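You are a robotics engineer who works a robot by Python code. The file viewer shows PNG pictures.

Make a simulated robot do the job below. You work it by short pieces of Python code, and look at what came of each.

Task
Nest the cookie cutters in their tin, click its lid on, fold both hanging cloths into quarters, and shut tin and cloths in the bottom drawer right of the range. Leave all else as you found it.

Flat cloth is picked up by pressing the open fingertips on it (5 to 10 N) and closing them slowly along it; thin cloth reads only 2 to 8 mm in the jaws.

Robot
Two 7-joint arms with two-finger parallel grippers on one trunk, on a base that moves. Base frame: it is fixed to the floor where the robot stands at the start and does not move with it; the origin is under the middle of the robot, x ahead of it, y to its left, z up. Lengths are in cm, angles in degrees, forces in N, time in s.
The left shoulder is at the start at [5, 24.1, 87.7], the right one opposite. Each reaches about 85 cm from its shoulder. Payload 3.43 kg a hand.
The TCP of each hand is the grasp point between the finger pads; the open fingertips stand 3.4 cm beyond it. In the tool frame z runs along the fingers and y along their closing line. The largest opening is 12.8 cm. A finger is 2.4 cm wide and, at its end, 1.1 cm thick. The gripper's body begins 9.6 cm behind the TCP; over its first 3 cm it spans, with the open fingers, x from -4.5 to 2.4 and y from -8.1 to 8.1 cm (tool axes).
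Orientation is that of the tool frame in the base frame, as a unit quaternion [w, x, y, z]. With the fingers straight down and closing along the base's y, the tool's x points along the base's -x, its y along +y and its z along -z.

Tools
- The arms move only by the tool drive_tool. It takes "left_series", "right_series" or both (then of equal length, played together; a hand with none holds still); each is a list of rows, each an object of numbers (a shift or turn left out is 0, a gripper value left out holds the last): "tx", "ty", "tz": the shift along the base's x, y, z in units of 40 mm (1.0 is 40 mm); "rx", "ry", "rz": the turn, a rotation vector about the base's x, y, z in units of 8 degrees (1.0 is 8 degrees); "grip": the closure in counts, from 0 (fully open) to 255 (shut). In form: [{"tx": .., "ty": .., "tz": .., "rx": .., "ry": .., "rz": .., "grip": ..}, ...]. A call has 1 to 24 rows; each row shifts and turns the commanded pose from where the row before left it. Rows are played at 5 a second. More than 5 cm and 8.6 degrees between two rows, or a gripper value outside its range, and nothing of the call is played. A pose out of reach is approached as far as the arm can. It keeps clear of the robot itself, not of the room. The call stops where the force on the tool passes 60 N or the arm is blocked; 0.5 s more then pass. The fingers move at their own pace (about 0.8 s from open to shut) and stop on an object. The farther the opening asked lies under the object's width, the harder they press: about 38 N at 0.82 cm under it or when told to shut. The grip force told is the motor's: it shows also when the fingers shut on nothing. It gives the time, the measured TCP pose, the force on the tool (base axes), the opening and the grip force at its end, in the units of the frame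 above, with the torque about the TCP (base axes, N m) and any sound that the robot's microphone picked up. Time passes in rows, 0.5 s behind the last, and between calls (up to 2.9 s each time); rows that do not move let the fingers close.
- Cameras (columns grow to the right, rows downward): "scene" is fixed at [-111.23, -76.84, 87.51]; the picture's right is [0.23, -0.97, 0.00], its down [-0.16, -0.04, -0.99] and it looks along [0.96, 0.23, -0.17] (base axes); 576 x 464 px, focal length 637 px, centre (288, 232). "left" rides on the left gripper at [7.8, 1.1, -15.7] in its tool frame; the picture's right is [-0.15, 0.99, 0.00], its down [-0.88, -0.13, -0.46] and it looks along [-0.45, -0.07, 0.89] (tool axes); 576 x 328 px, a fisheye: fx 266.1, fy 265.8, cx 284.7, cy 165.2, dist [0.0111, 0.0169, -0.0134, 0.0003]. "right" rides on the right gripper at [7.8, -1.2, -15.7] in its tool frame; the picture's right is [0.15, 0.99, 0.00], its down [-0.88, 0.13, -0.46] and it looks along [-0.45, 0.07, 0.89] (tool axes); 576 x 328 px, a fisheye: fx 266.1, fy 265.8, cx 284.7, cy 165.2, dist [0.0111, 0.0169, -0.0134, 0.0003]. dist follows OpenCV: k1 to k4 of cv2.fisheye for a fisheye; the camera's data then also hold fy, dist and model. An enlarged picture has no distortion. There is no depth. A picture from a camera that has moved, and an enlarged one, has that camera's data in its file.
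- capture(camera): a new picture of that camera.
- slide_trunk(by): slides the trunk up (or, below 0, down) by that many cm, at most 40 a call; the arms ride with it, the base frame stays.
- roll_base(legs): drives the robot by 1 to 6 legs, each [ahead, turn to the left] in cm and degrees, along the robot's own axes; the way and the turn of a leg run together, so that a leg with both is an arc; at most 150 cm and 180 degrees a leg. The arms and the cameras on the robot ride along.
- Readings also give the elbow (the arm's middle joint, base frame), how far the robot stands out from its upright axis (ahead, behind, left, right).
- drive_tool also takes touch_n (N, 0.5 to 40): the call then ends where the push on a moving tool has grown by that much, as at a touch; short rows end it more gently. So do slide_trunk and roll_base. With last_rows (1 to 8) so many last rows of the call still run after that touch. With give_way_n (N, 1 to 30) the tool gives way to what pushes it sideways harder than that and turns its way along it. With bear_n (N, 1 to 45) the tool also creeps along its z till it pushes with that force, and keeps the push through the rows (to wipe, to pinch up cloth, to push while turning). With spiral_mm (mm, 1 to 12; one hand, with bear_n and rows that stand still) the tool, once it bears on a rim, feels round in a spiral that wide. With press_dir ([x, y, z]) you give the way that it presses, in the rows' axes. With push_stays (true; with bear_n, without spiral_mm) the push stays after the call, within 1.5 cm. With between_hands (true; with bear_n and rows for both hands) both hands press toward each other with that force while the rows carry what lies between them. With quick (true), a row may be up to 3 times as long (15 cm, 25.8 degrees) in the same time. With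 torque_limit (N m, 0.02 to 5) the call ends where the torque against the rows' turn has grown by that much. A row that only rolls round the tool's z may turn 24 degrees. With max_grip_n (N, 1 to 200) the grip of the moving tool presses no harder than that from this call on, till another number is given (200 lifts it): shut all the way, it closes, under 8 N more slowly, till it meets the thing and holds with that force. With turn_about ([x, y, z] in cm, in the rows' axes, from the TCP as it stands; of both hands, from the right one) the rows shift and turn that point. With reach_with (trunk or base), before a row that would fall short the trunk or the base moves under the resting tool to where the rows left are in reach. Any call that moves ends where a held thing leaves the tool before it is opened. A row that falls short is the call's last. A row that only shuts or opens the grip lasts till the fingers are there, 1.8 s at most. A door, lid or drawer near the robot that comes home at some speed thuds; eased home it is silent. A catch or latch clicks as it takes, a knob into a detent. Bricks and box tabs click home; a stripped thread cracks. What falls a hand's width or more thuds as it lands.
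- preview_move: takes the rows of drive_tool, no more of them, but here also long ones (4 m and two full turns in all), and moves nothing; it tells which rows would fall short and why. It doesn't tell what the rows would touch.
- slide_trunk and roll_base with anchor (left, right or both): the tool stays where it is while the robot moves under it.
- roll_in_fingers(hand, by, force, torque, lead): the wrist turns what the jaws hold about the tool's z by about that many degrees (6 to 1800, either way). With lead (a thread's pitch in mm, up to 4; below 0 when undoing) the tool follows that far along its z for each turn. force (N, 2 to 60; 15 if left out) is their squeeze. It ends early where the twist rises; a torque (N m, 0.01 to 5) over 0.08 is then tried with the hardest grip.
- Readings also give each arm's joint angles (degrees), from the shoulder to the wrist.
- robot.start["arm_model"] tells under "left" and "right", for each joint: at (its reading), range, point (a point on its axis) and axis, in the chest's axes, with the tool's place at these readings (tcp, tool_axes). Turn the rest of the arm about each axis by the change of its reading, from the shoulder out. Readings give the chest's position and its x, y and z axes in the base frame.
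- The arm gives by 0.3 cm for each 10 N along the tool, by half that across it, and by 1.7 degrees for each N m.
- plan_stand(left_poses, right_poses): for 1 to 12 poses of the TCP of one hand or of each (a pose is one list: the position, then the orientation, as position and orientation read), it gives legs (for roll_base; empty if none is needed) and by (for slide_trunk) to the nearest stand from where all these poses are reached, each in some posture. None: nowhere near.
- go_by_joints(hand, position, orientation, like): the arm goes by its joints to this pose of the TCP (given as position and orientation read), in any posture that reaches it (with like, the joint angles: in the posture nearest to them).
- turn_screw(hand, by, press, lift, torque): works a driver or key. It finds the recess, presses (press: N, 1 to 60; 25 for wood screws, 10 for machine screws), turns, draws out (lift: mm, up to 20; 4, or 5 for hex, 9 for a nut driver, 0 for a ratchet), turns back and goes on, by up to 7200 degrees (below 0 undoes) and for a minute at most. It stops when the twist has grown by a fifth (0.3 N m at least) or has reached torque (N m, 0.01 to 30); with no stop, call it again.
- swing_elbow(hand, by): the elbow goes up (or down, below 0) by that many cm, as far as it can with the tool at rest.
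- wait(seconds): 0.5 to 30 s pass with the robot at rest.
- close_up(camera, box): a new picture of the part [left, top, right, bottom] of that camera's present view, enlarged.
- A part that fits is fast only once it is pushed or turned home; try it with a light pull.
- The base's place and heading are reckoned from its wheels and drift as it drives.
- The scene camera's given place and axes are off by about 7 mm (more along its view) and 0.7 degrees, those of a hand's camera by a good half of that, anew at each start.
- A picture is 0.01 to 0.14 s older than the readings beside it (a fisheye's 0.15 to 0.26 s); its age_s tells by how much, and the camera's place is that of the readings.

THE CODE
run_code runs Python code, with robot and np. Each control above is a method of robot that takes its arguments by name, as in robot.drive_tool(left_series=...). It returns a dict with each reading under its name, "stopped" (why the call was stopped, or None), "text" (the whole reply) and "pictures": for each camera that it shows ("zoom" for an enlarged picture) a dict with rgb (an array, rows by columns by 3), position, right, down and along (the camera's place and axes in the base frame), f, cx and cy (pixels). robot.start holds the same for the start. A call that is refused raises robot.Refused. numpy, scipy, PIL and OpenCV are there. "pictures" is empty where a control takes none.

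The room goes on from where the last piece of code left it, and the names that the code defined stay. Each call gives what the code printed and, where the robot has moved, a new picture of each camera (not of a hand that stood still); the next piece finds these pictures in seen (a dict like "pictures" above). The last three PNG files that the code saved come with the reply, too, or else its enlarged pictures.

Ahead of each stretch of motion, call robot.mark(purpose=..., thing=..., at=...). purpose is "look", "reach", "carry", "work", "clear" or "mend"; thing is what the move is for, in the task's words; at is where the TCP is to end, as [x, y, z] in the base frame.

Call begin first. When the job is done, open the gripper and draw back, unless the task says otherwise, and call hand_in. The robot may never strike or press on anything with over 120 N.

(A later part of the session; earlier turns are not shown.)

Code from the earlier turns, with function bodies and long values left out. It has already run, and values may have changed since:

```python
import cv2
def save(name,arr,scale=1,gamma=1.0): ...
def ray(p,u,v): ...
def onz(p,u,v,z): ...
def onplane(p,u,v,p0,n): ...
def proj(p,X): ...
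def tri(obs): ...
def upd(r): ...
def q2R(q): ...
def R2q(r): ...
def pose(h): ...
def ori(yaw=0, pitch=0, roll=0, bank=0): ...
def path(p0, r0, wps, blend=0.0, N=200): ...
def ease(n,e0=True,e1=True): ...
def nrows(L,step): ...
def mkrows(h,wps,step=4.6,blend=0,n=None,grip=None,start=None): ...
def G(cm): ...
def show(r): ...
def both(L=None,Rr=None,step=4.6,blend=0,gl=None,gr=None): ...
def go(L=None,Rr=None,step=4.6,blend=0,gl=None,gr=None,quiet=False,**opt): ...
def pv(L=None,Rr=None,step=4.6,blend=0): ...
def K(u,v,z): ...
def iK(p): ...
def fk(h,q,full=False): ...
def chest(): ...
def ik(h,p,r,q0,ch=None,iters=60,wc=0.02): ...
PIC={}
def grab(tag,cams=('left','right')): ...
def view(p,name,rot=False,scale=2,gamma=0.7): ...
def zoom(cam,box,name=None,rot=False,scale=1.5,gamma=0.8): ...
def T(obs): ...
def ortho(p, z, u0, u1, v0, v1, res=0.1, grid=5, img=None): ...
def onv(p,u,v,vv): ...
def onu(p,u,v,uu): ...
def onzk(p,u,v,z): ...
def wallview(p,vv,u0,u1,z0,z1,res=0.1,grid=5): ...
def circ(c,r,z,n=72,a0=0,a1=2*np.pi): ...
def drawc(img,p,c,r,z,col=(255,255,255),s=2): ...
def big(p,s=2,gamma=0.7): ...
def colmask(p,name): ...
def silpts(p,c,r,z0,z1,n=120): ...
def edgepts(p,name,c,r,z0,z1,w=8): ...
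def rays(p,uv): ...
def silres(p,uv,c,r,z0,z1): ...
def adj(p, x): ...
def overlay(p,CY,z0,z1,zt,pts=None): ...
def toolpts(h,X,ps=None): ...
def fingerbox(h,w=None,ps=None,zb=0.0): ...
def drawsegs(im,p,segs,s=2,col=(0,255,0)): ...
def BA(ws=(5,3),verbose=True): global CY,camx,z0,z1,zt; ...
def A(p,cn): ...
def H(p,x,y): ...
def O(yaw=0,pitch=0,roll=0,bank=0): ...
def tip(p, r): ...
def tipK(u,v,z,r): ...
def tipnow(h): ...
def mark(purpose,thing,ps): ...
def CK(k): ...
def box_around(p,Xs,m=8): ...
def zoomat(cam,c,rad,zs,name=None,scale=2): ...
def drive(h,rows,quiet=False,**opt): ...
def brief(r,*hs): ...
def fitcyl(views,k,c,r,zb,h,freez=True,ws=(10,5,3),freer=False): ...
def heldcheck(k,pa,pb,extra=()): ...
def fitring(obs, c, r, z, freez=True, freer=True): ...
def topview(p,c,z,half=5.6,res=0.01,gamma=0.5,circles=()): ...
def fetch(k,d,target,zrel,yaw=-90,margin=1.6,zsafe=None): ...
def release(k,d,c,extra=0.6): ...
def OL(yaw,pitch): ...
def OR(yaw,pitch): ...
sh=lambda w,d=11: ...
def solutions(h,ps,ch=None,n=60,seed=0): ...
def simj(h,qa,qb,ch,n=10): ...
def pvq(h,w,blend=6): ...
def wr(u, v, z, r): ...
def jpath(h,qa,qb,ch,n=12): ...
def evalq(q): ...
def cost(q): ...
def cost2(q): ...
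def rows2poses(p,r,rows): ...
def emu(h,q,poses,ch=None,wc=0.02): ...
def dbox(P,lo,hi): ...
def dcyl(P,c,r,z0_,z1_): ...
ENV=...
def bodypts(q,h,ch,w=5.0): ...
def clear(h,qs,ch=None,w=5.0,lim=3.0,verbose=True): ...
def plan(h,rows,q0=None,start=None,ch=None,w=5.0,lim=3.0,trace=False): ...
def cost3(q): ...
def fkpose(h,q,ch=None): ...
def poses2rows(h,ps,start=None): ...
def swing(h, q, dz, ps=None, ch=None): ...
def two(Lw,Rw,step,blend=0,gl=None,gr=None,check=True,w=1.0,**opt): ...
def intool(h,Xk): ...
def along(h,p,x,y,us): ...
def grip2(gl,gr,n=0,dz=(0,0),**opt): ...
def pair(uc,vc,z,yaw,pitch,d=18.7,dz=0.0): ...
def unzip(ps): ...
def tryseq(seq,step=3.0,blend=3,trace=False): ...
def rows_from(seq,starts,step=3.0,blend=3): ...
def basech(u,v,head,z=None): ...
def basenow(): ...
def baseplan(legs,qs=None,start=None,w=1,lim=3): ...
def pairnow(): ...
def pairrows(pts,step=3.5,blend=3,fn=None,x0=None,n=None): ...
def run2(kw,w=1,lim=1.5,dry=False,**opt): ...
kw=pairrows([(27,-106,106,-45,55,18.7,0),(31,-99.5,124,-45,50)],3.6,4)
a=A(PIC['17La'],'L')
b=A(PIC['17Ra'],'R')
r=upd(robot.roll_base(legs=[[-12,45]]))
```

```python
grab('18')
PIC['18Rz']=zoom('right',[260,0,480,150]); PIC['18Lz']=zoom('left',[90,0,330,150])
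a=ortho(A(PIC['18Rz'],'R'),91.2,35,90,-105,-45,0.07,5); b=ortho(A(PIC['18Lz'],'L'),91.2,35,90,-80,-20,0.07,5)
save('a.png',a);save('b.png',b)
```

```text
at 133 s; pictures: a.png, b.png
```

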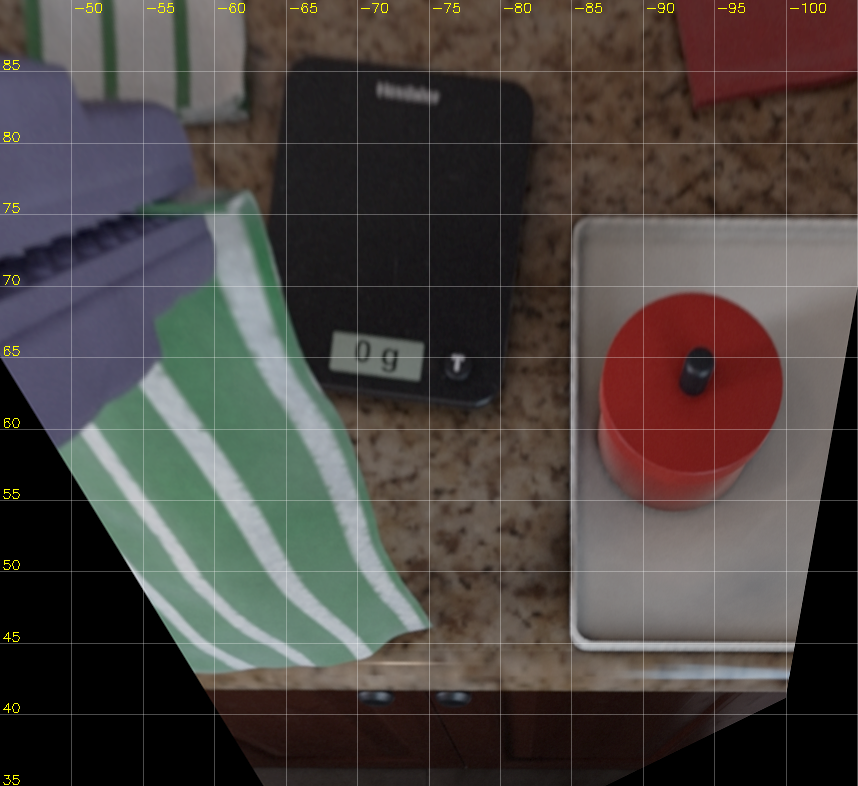

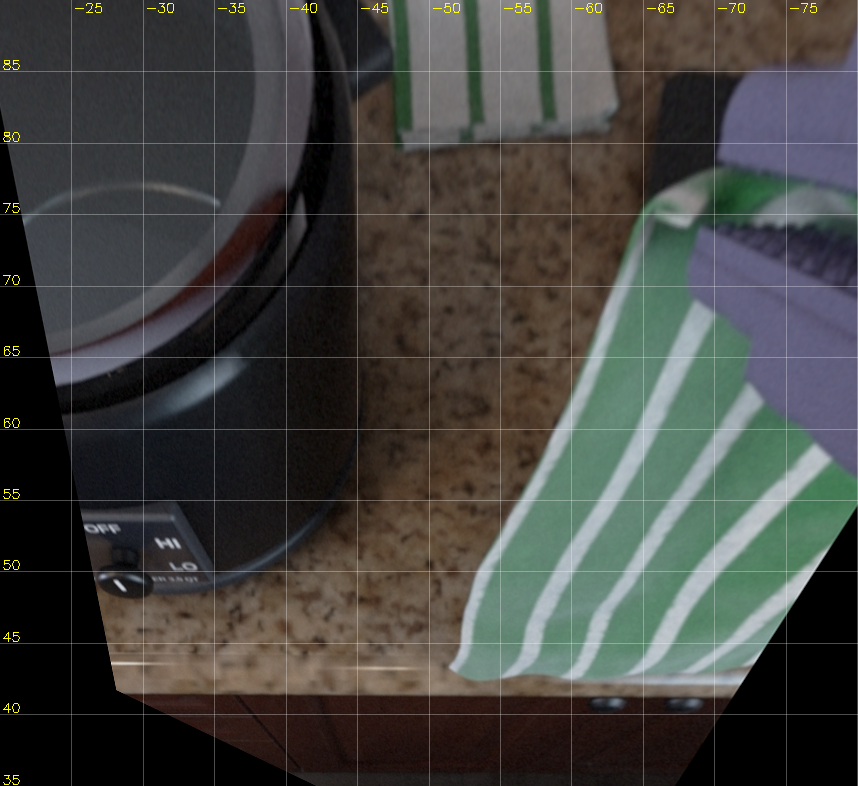

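```python
ODO=np.array([0.5,0.3,0])
ENV['cooker']=lambda P:np.minimum.reduce([dcyl(P,(62.5,-32),14.5,91,112.5),dbox(P,(63,-49,103),(76,-44,111.5)),dbox(P,(59,-38.5,110),(67,-25.5,117.5)),dbox(P,(46,-36,93),(50,-25,102))])
ENV['upper']=lambda P:dbox(P,(73,-124,139),(110,20,220))
VC=-68.0; ZC=91.2
mark('work','green cloth',pair(61,VC,ZC+14,0,45)[0])
kw1=pairrows([(43.5,VC,122.3,0,48)],1.5,0)
x1=[43.5,VC,122.3,0,48,18.64,0]
kw2=pairrows([(46.3,VC,ZC+28.6,0,47),(54,VC,ZC+21.3,0,45),(61.3,VC,ZC+13.8,0,45)],1.5,1.5,x0=x1)
# chain the second part on the first
e1=pair(*x1); ps=[rows2poses(*pose(h),kw2[h+'_series']) for h in('left','right')]
kw={h+'_series':kw1[h+'_series']+[{'tx':0}]*2+poses2rows(h,ps[i],start=e1[i]) for i,h in enumerate(('left','right'))}
print(len(kw['left_series']))
run2({k:v[:24] for k,v in kw.items()},dry=True)
```

```text
24
left 24 rows; max err 0.0 0.0 end q [ 113.   19. -115.   99.   62.  -74.   12.] elbow [ 39. -30. 133.]
   left close: {}
right 24 rows; max err 0.0 0.0 end q [ 76.  27. -67.  93.  45. -74. -43.] elbow [ 21. -97. 116.]
   right close: {}
  -> every row is in reach
at 133 s; pictures: scene
```

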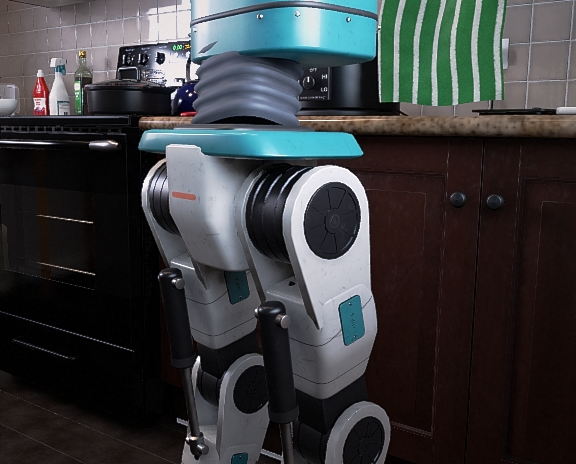

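```python
n1=len(kw1['left_series'])+2+8
r=upd(robot.drive_tool(**{k:v[:n1] for k,v in kw.items()})); brief(r)
def clothview(tag,u0=36,u1=70,v0=-88,v1=-48,z=91.4,names=('a.png','b.png')):
    for cam,cn,nm in(('left','L',names[0]),('right','R',names[1])):
        p=robot.capture(camera=cam)['pictures'][cam]; PIC[tag+cn+'f']=p
        Xs=[K(u,v,z) for u in np.linspace(u0+5,u1-6,5) for v in np.linspace(v0+6,v1-6,5)]
        bx=box_around(p,Xs,4)
        try: pz=zoom(cam,bx)
        except robot.Refused as e: pz=p
        PIC[tag+cn]=pz
        if nm: save(nm,ortho(A(pz,cn),z,u0,u1,v0,v1,0.04,5))
clothview('19')
```

```text
t 136.5 stopped: None {}
  left tip [ 51.11 -58.65 115.26] F [2.0, -2.0, -0.2] T [0.32, 0.2, 0.41] open 0.79 gf 25.6 elb [ 35. -29. 140.] j [126, 20, -104, 113, 76, -88, 17]
  right tip [ 51.15 -77.29 115.2 ] F [-0.5, 0.0, 1.2] T [0.17, 0.07, -0.02] open 0.22 gf 22.8 elb [  18. -101.  121.] j [85, 36, -62, 115, 57, -90, -35]
   {'stops so far': 1}
at 137 s; pictures: scene, right, left, a.png, b.png
```

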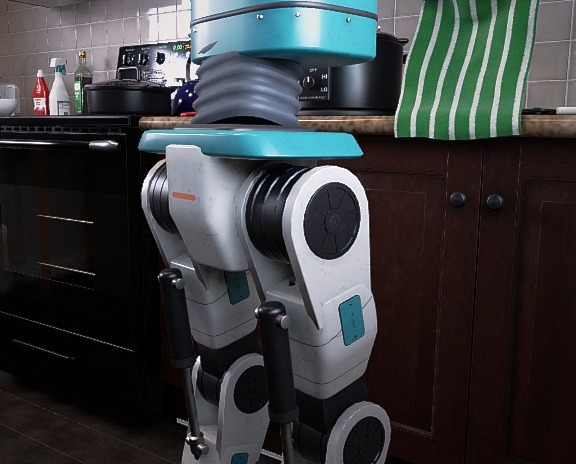

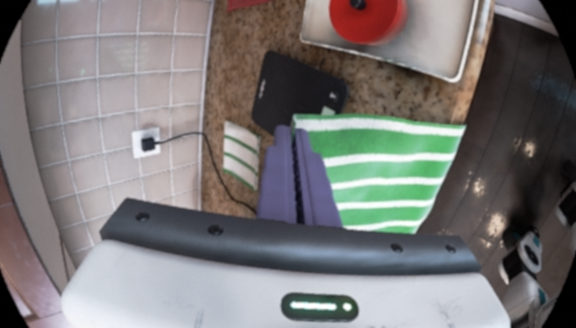

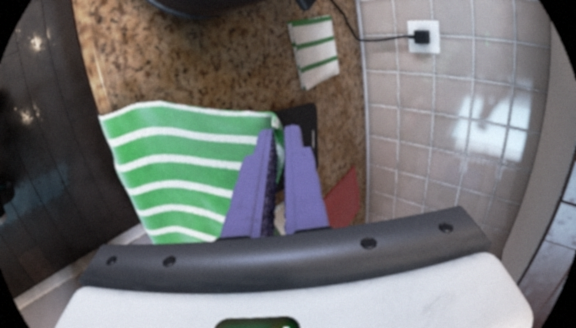

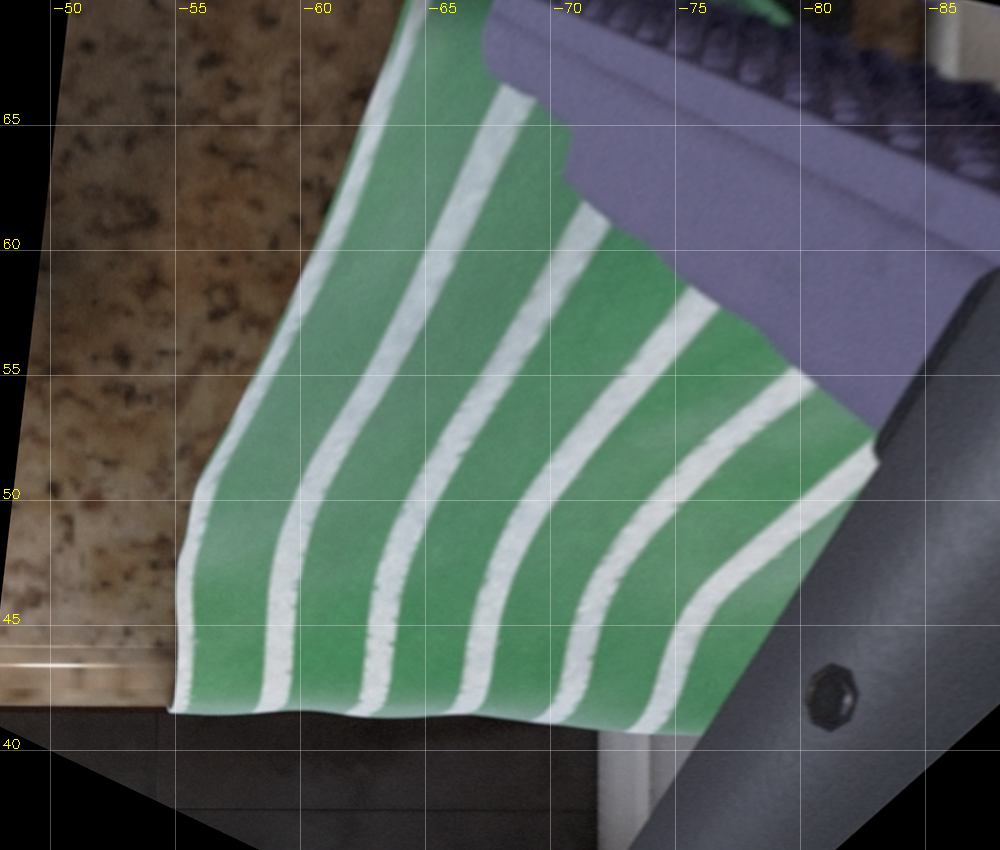

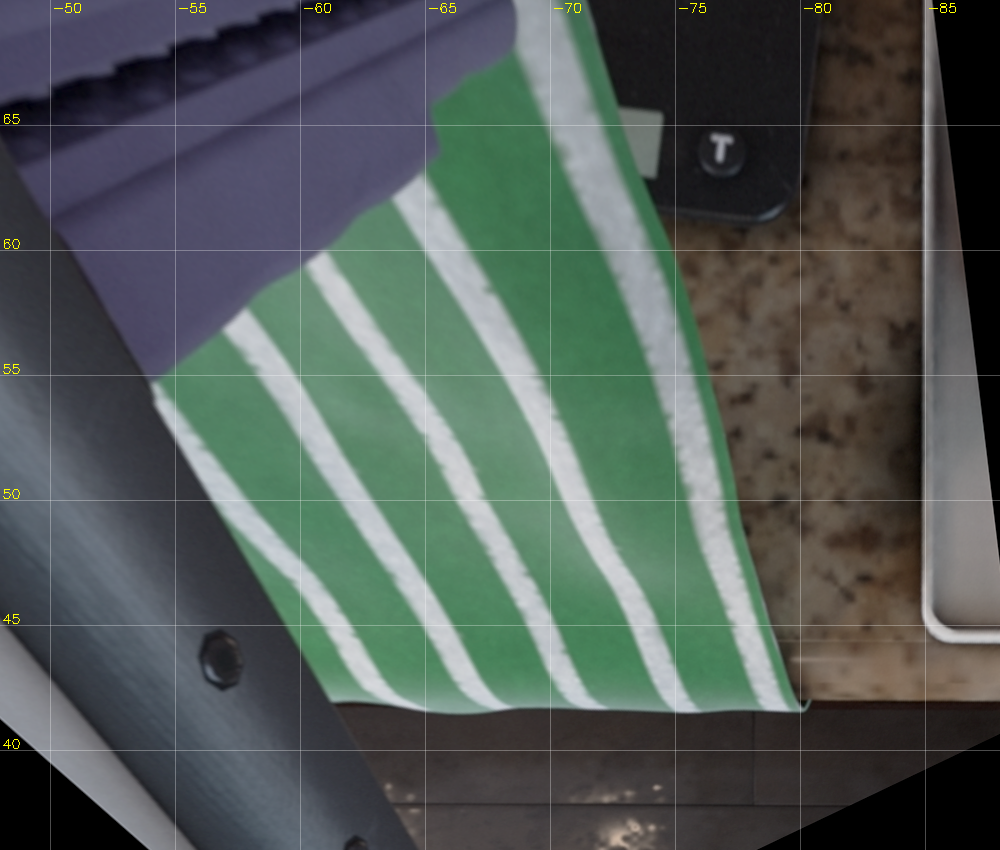

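```python
mark('work','green cloth',pair(60,VC,111,0,45)[0])
r=run2(pairrows([(60,VC,111,0,45)],1.3,0))
clothview('20'); s=zoom('scene',[380,60,560,160],'c.png',False,1.5)
```

```text
left 10 rows; max err 0.0 0.0 end q [ 118.   21. -110.  100.   69.  -79.    7.] elbow [ 38. -29. 136.]
   left close: {}
right 10 rows; max err 0.0 0.0 end q [ 84.  28. -68.  95.  52. -79. -43.] elbow [ 21. -98. 120.]
   right close: {}
  -> every row is in reach
t 140.0 stopped: None {}
  left tip [ 59.98 -58.74 111.  ] F [2.4, -1.8, 1.0] T [0.17, 0.48, 0.17] open 0.79 gf 25.3 elb [ 37. -29. 136.] j [118, 20, -110, 100, 69, -78, 7]
  right tip [ 60.   -77.36 110.98] F [0.1, 0.1, 0.5] T [-0.01, -0.05, -0.04] open 0.22 gf 22.9 elb [ 21. -97. 120.] j [83, 27, -66, 94, 52, -80, -43]
   {'stops so far': 1}
at 141 s; pictures: scene, right, left, a.png, b.png, c.png
```

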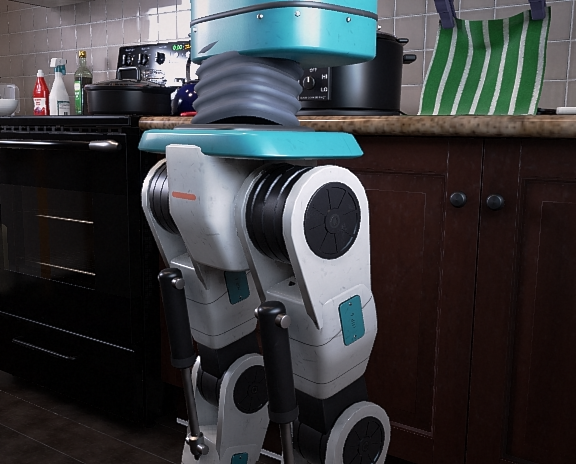

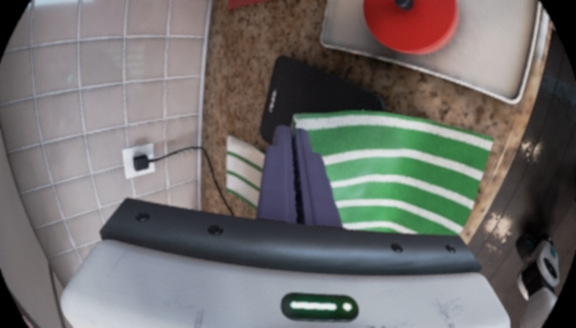

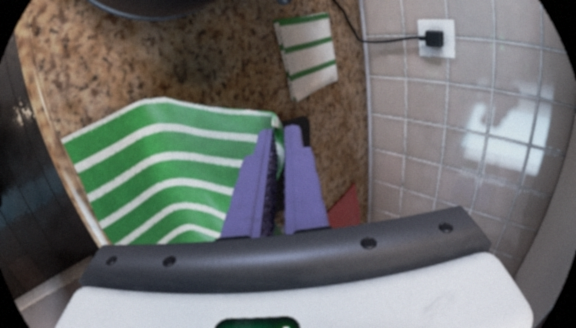

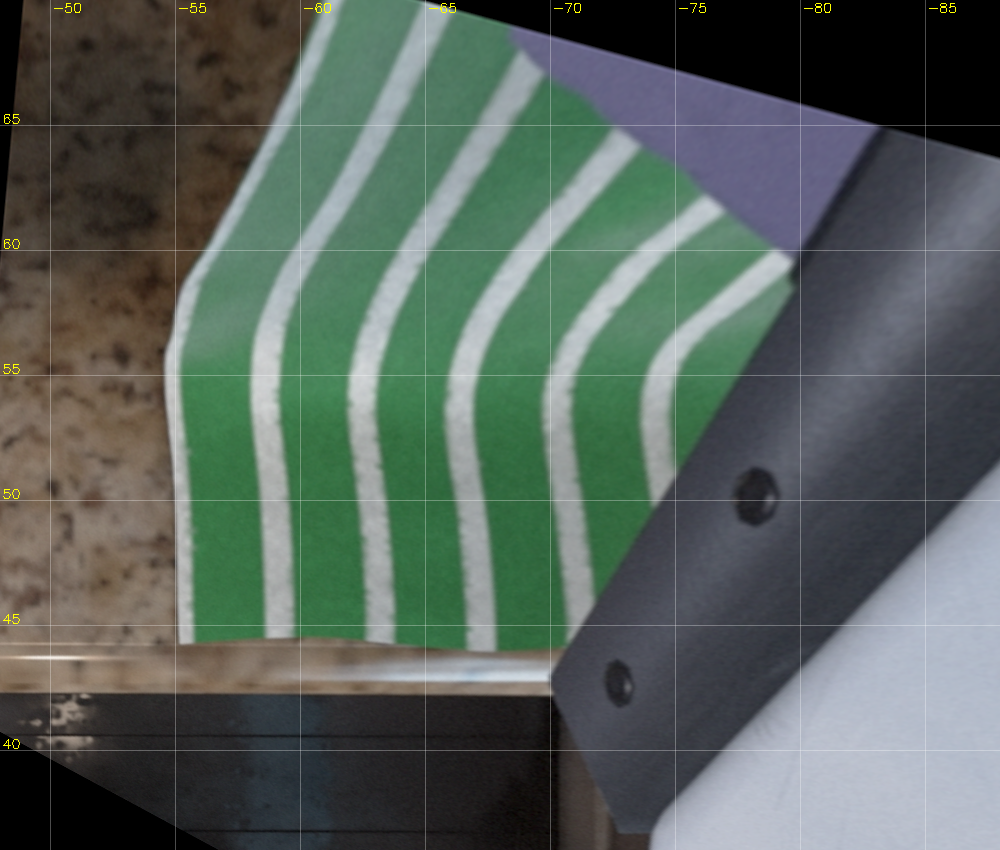

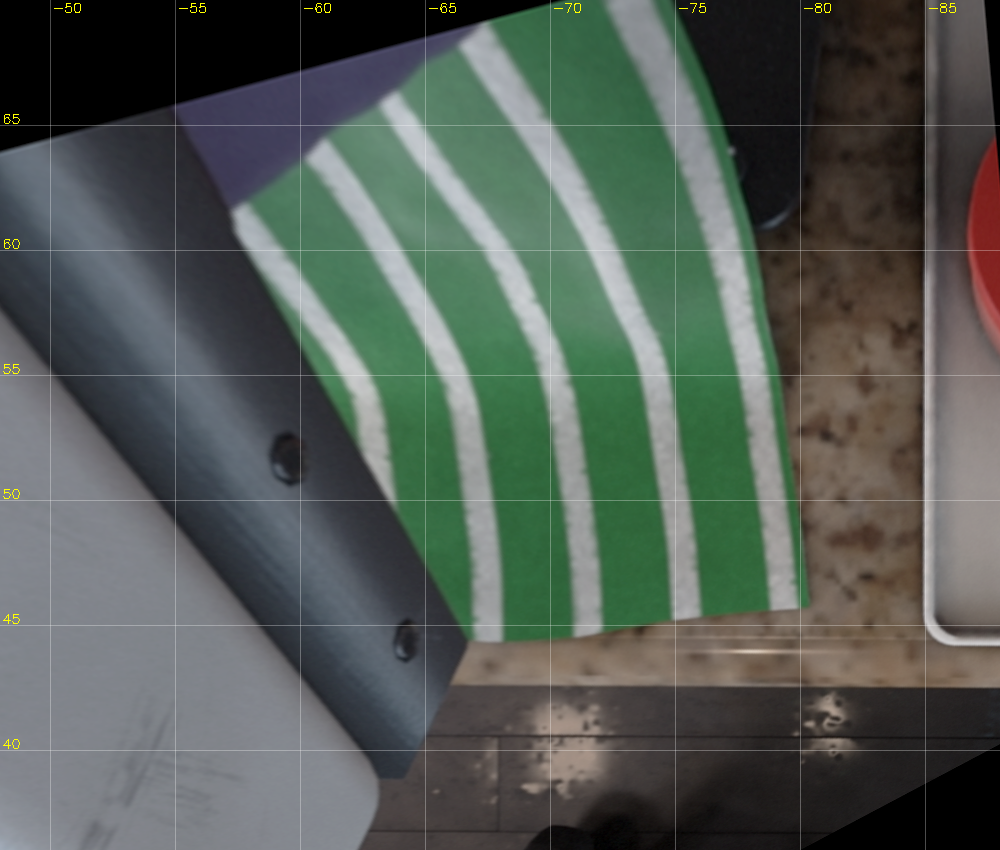

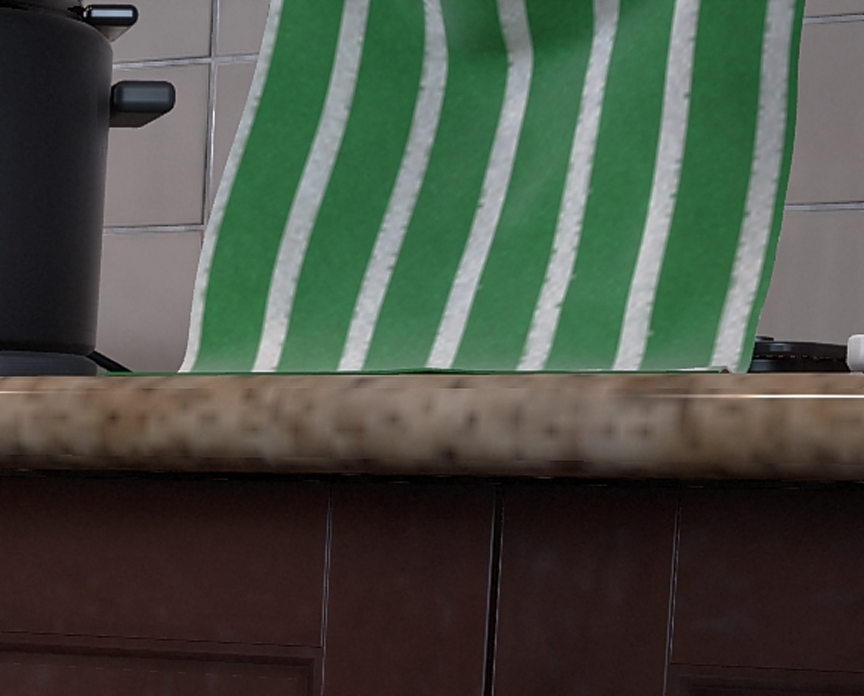

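```python
VC=-67.6
mark('work','green cloth',pair(47,VC,93.2,0,45)[0])
kw=pairrows([(61.8,VC,ZC+13.3,0,45,19.8,0),(56,VC,ZC+9.3,1,45,20.1),(49.5,VC,ZC+4.0,2,47,20.1)],1.5,1.5)
r=run2(kw,lim=0.5)
clothview('21'); s=zoom('scene',[380,60,560,160],'c.png',False,1.5)
```

```text
left 17 rows; max err 0.0 0.0 end q [ 101.   13. -118.  119.   48.  -91.   40.] elbow [ 40. -34. 127.]
   left close: {}
right 17 rows; max err 0.0 0.0 end q [ 61.  44. -75. 120.  29. -70. -28.] elbow [  13. -103.  112.]
   right close: {}
  -> every row is in reach
t 144.7 stopped: None {}
  left tip [ 49.17 -57.54  95.21] F [1.8, -2.5, 0.2] T [0.3, 0.43, 0.36] open 0.79 gf 25.9 elb [ 40. -35. 129.] j [104, 11, -121, 118, 51, -88, 42]
  right tip [ 49.81 -77.6   95.19] F [0.5, -0.2, 0.0] T [0.01, -0.02, 0.14] open 0.22 gf 22.7 elb [  13. -103.  112.] j [61, 44, -75, 120, 29, -70, -28]
   {'stops so far': 1}
at 145 s; pictures: scene, right, left, a.png, b.png, c.png
```

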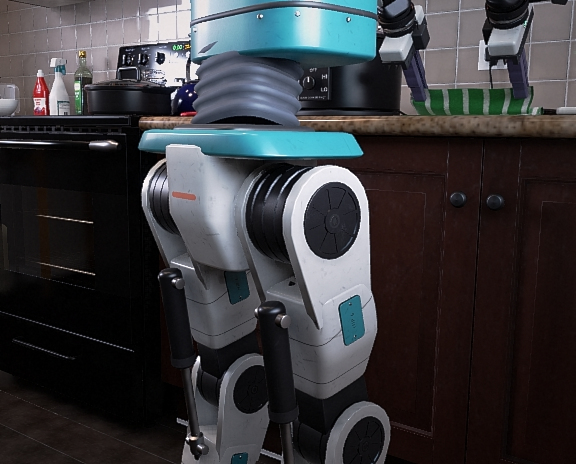

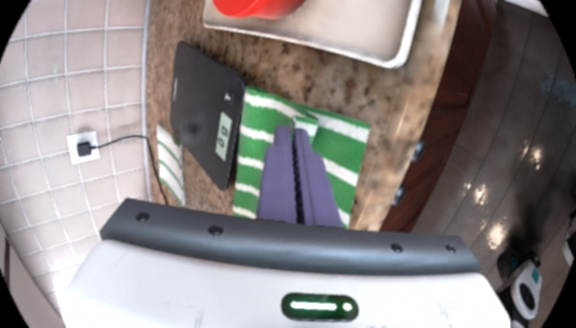

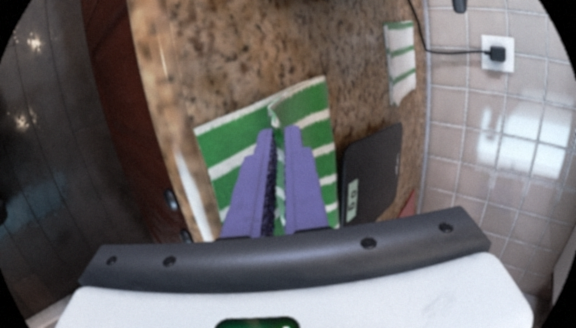

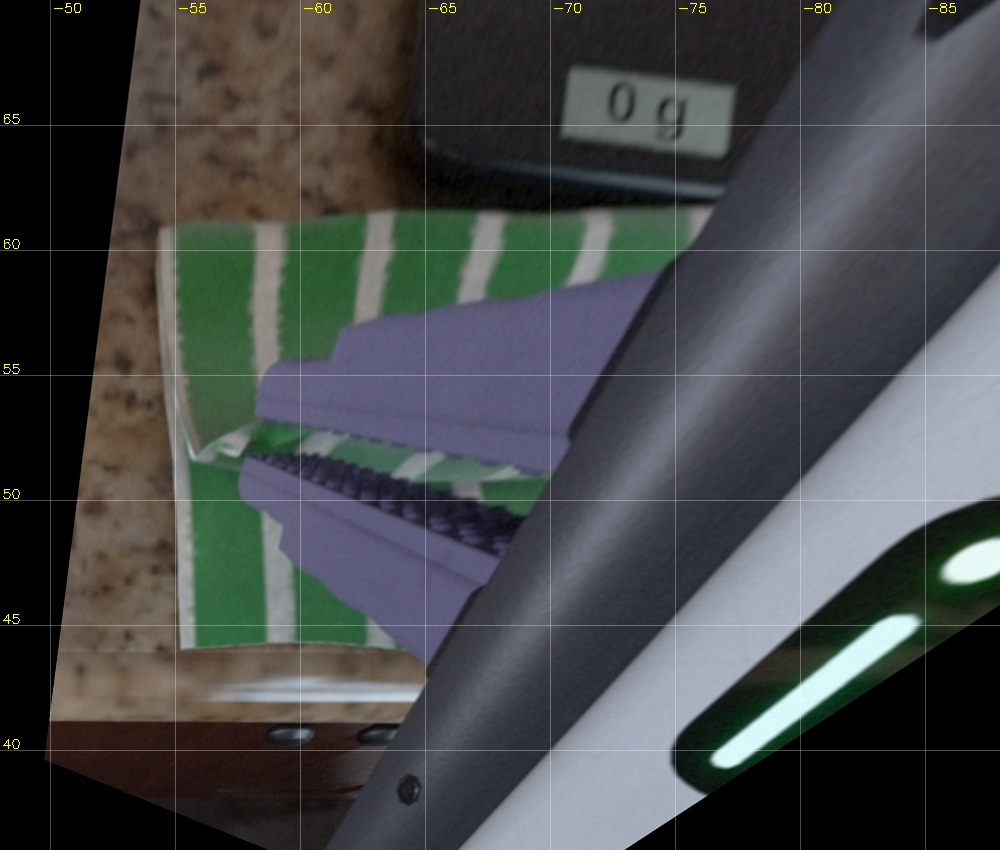

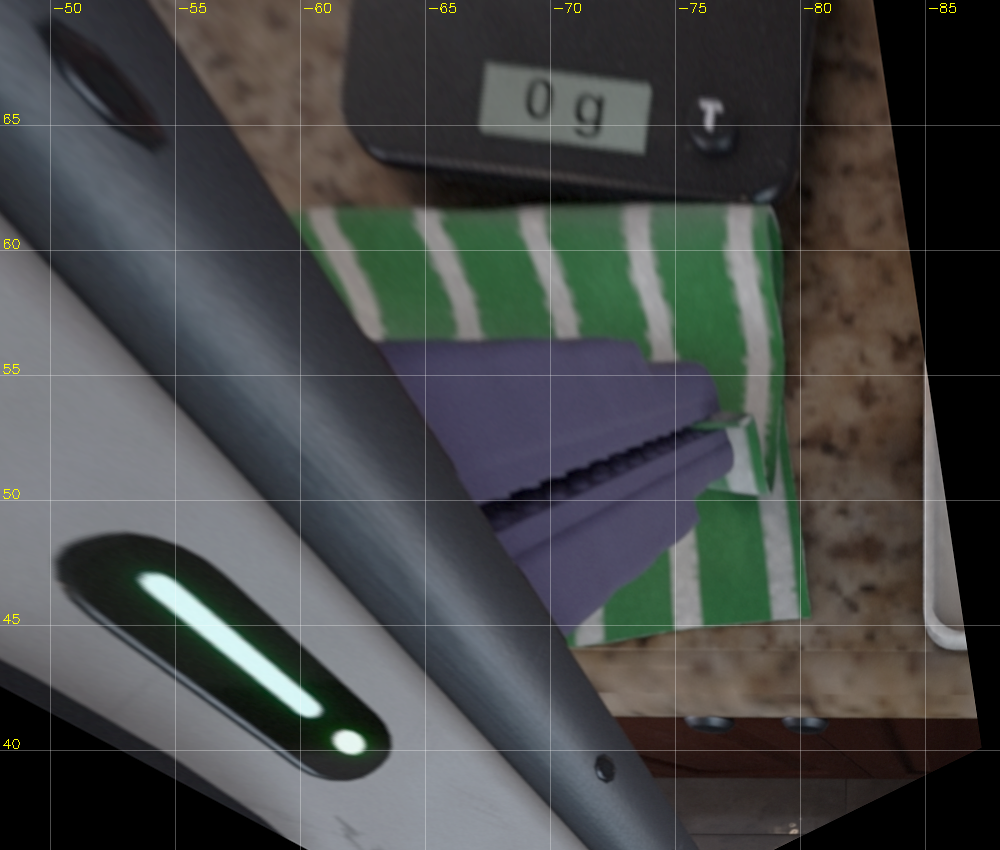

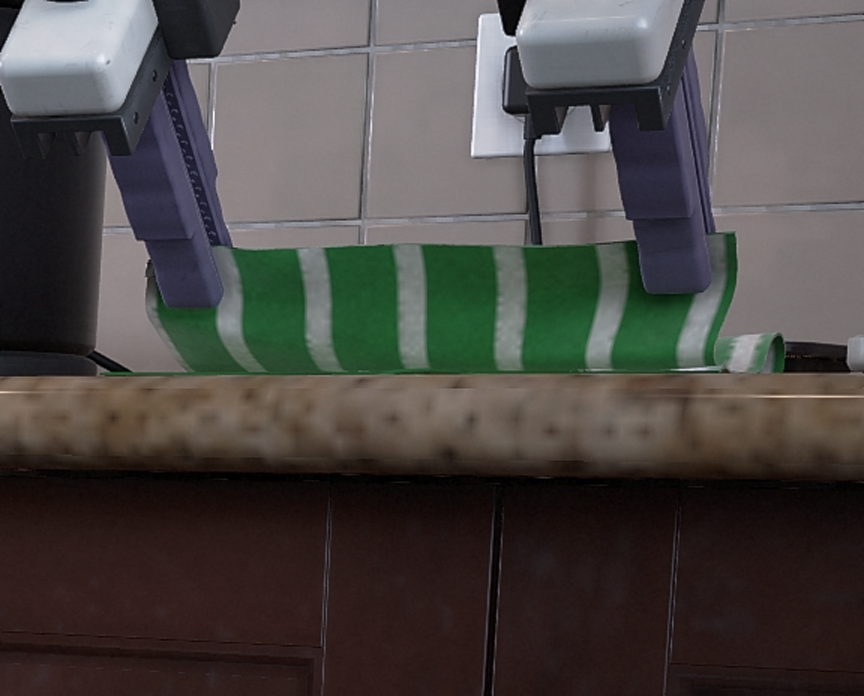

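```python
r=run2(pairrows([(46.7,-67.75,ZC+1.75,2.4,55,20.1,0)],0.9,0),lim=0.2)
clothview('22'); s=zoom('scene',[380,60,560,160],'c.png',False,1.5)
```

```text
left 7 rows; max err 0.0 0.0 end q [  98.    3. -126.  120.   43.  -99.   54.] elbow [ 39. -39. 126.]
   left close: {}
right 7 rows; max err 0.0 0.0 end q [ 51.  49. -78. 126.  10. -64. -21.] elbow [   8. -104.  109.]
   right close: {}
  -> every row is in reach
t 146.5 stopped: None {}
  left tip [ 46.26 -57.76  93.  ] F [0.1, -2.7, -1.7] T [0.24, -0.23, 0.6] open 0.79 gf 25.5 elb [ 39. -39. 126.] j [98, 3, -126, 120, 42, -99, 54]
  right tip [ 47.11 -77.85  92.98] F [1.7, -0.4, 1.1] T [0.2, 0.23, 0.02] open 0.22 gf 22.6 elb [   8. -104.  109.] j [51, 49, -78, 126, 10, -64, -21]
   {'stops so far': 1}
at 146 s; pictures: scene, right, left, a.png, b.png, c.png
```

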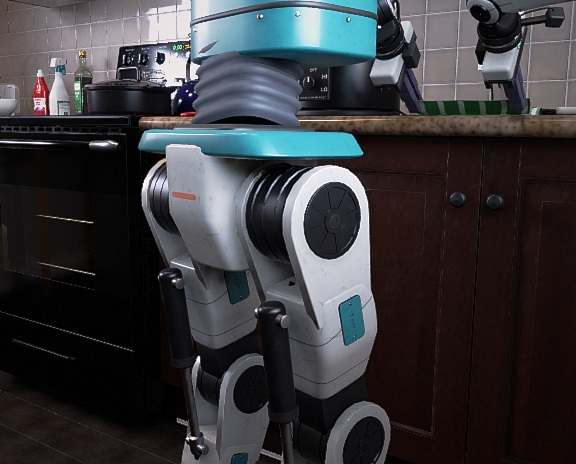

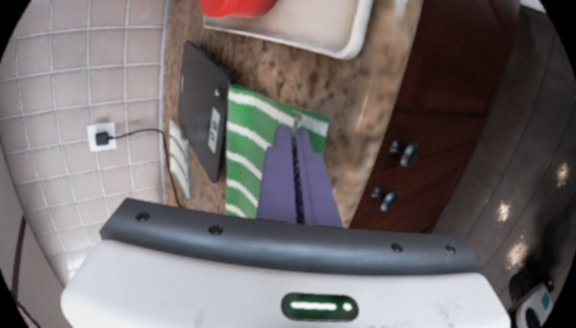

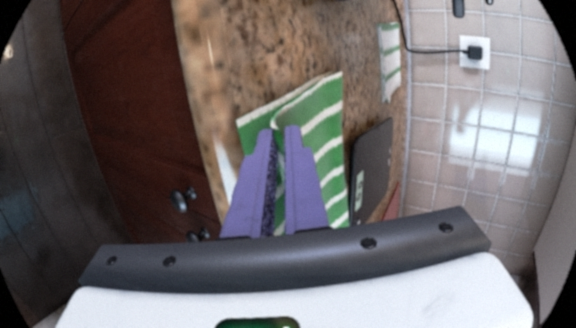

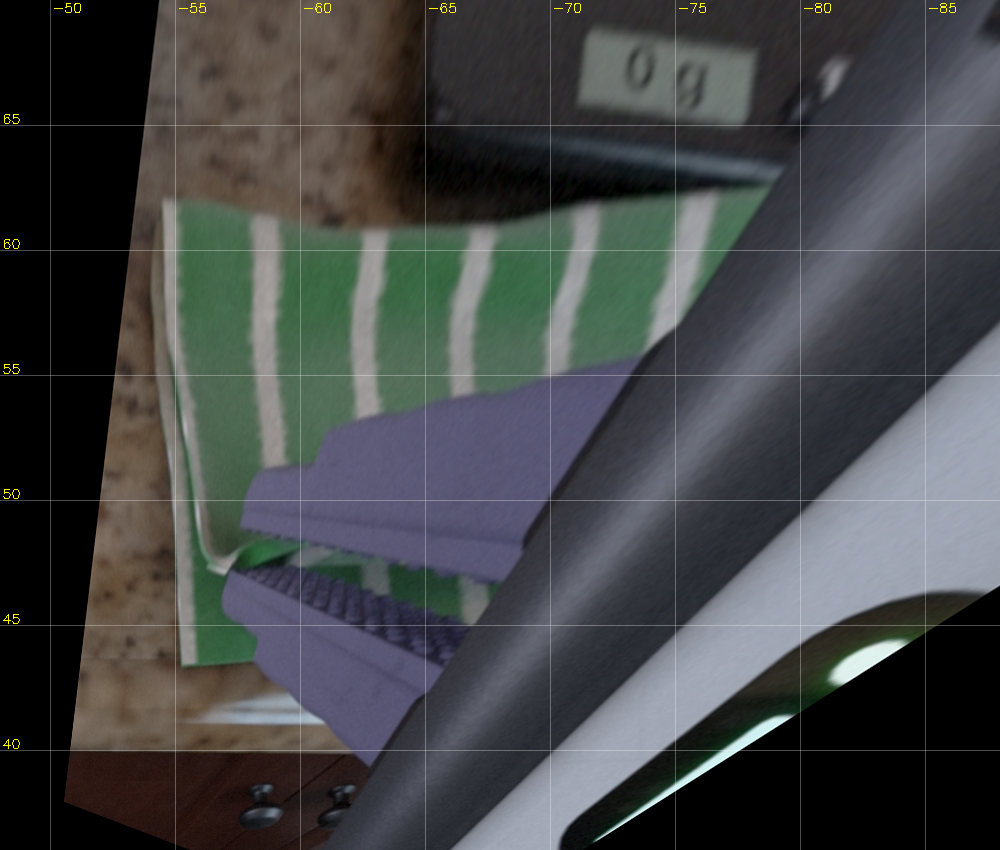

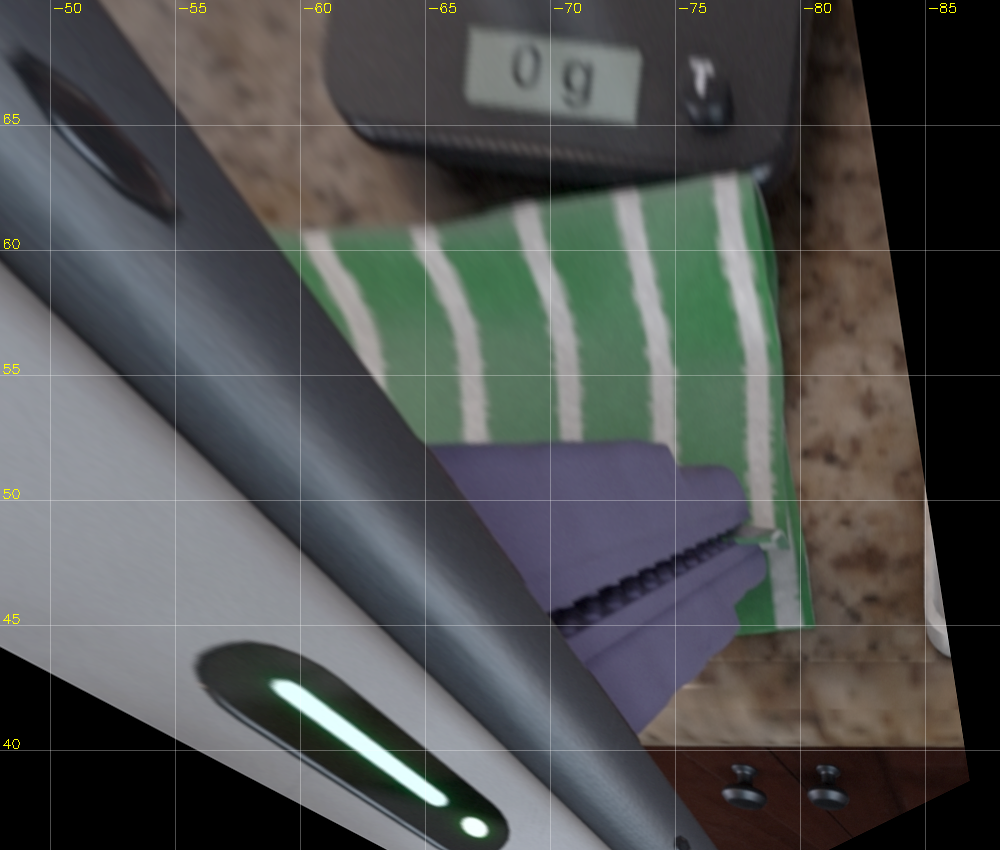

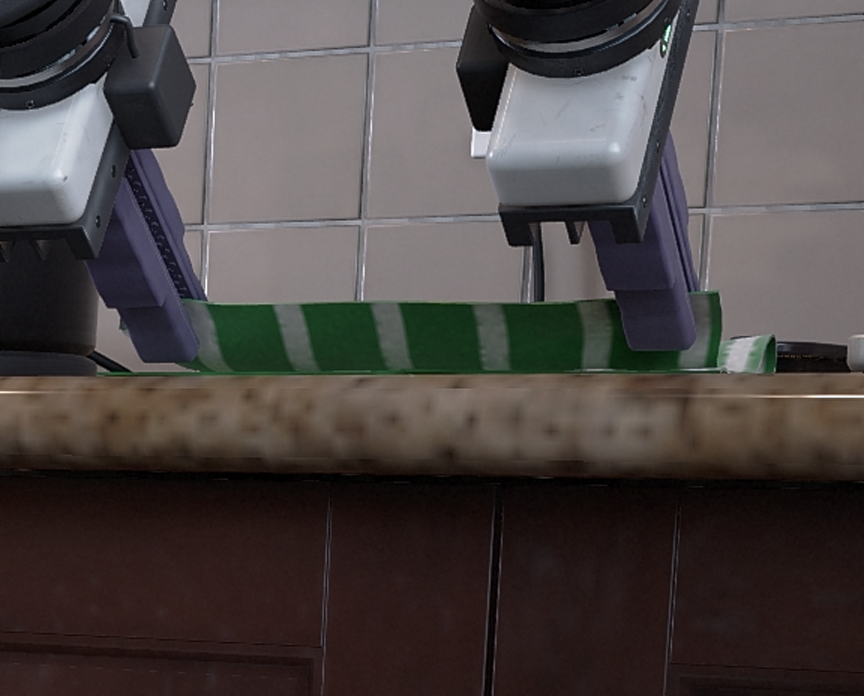

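```python
print(tipnow('left'),tipnow('right'))
```

```text
[ 46.26 -57.76  93.  ] [ 47.11 -77.85  92.98]
at 146 s; pictures: none, as the robot has not moved
```

```python
pl=robot.capture(camera='left')['pictures']['left']; pr=robot.capture(camera='right')['pictures']['right']; ps=robot.capture(camera='scene')['pictures']['scene']
from PIL import Image
Image.fromarray(cv2.resize(pl['rgb'],None,fx=2,fy=2,interpolation=cv2.INTER_CUBIC)).save('a.png')
Image.fromarray(cv2.resize(pr['rgb'],None,fx=2,fy=2,interpolation=cv2.INTER_CUBIC)).save('b.png')
Image.fromarray(cv2.resize(ps['rgb'],None,fx=2,fy=2,interpolation=cv2.INTER_CUBIC)).save('c.png')
print(list(ENV.keys()))
```

```text
['counter', 'cabinet', 'cooker', 'wall', 'rail', 'sill', 'upper', 'tin', 'scale', 'range']
at 146 s; pictures: a.png, b.png, c.png
```

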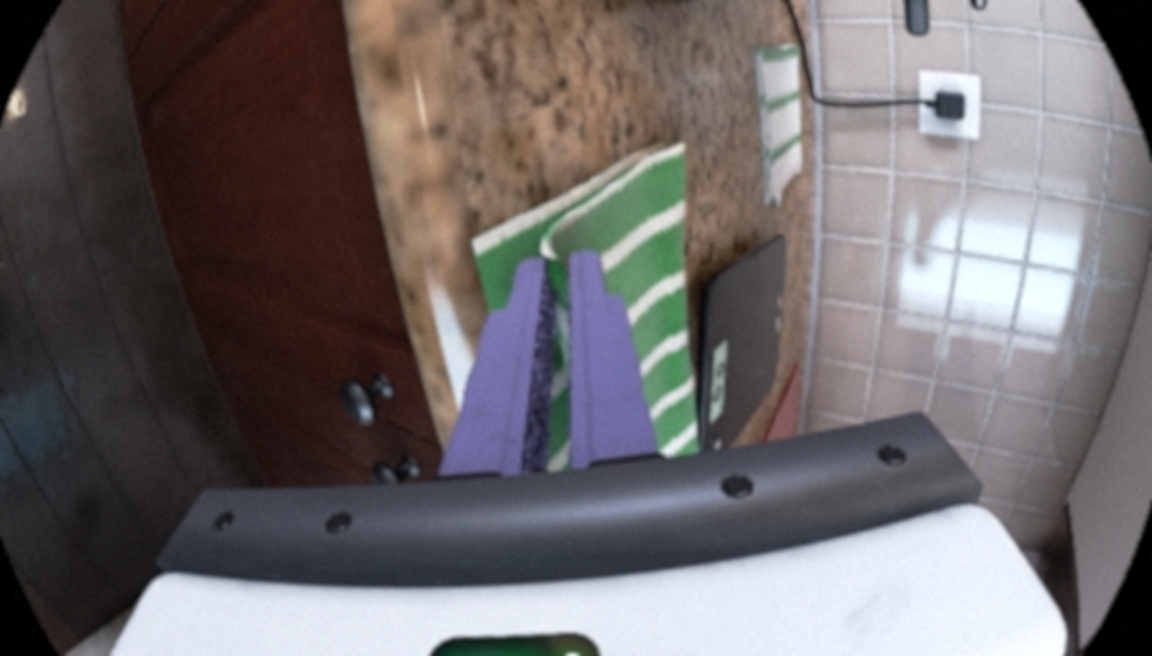

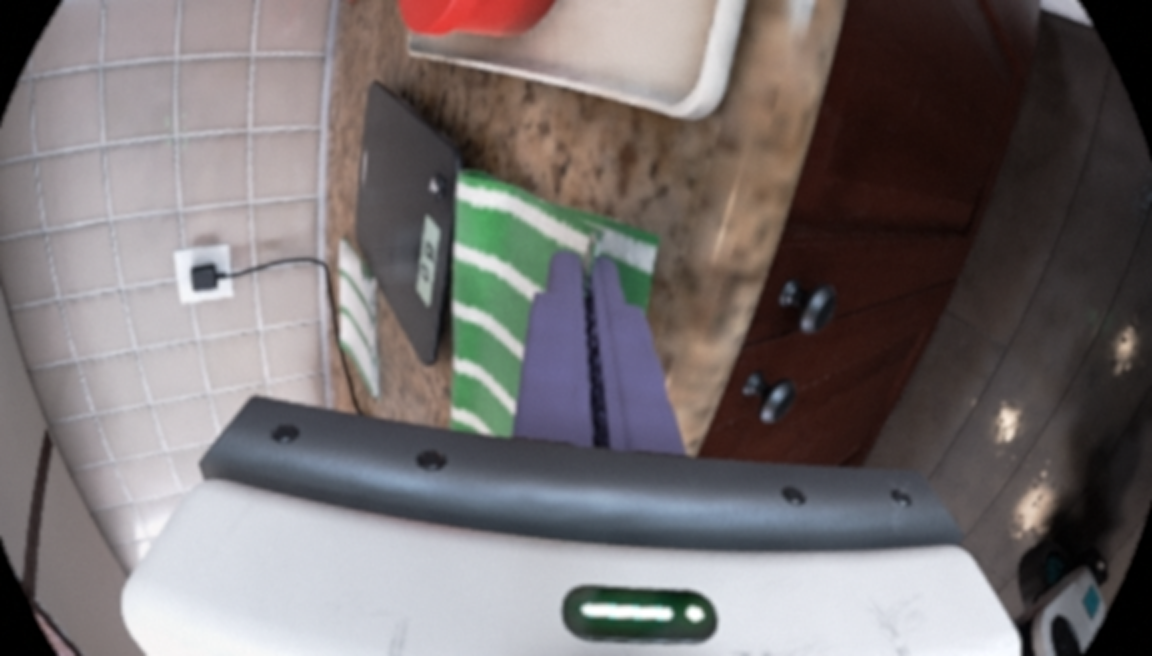

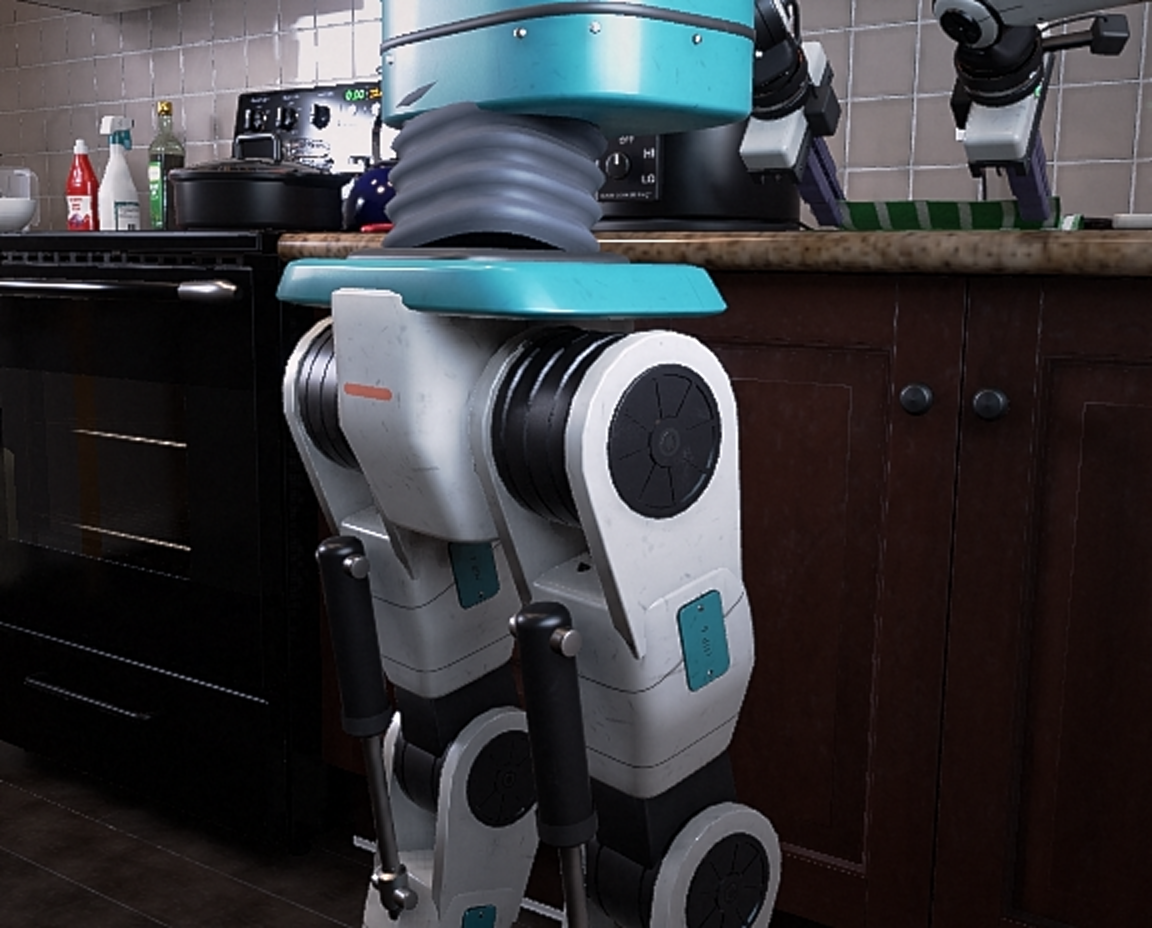

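```python
x=pairnow(); print(x.round(2))
end=pair(x[0]-6.0,x[1],x[2]+3.0,x[3],x[4],x[5])
mark('clear','green cloth',end[1])
kw=pairrows([[x[0]-3.5,x[1],x[2]+0.9],[x[0]-6.0,x[1],x[2]+3.0]],step=1.6,blend=1.5)
for h,g in(('left',G(2.0)),('right',G(1.7))):
    kw[h+'_series']=[dict(tz=0.06,grip=g),dict(tz=0.06),dict()]+kw[h+'_series']
print(len(kw['left_series']))
r=run2(kw)
clothview('g1')
```

```text
[ 46.69 -67.8   92.99   2.42  55.11  20.1    0.01]
9
left 9 rows; max err 0.0 0.0 end q [ 100.   -3. -119.  128.   52. -108.   61.] elbow [ 38. -42. 127.]
   left close: {('fingers', 'counter'): (0.7, 0)}
right 9 rows; max err 0.0 0.0 end q [ 50.  56. -76. 141.  10. -71. -19.] elbow [   5. -106.  111.]
   right close: {('fingers', 'counter'): (0.7, 0)}
  -> every row is in reach
t 148.7 stopped: None {}
  left tip [ 40.25 -57.71  96.44] F [1.3, -0.2, -1.9] T [0.14, -0.34, 0.08] open 1.98 gf 0.1 elb [ 37. -44. 129.] j [105, -6, -122, 128, 56, -104, 64]
  right tip [ 41.16 -77.81  96.43] F [1.1, -0.1, 1.3] T [0.08, 0.19, -0.05] open 1.69 gf 0.0 elb [   5. -106.  111.] j [50, 56, -76, 141, 9, -71, -19]
   {'stops so far': 1}
at 149 s; pictures: scene, right, left, a.png, b.png
```

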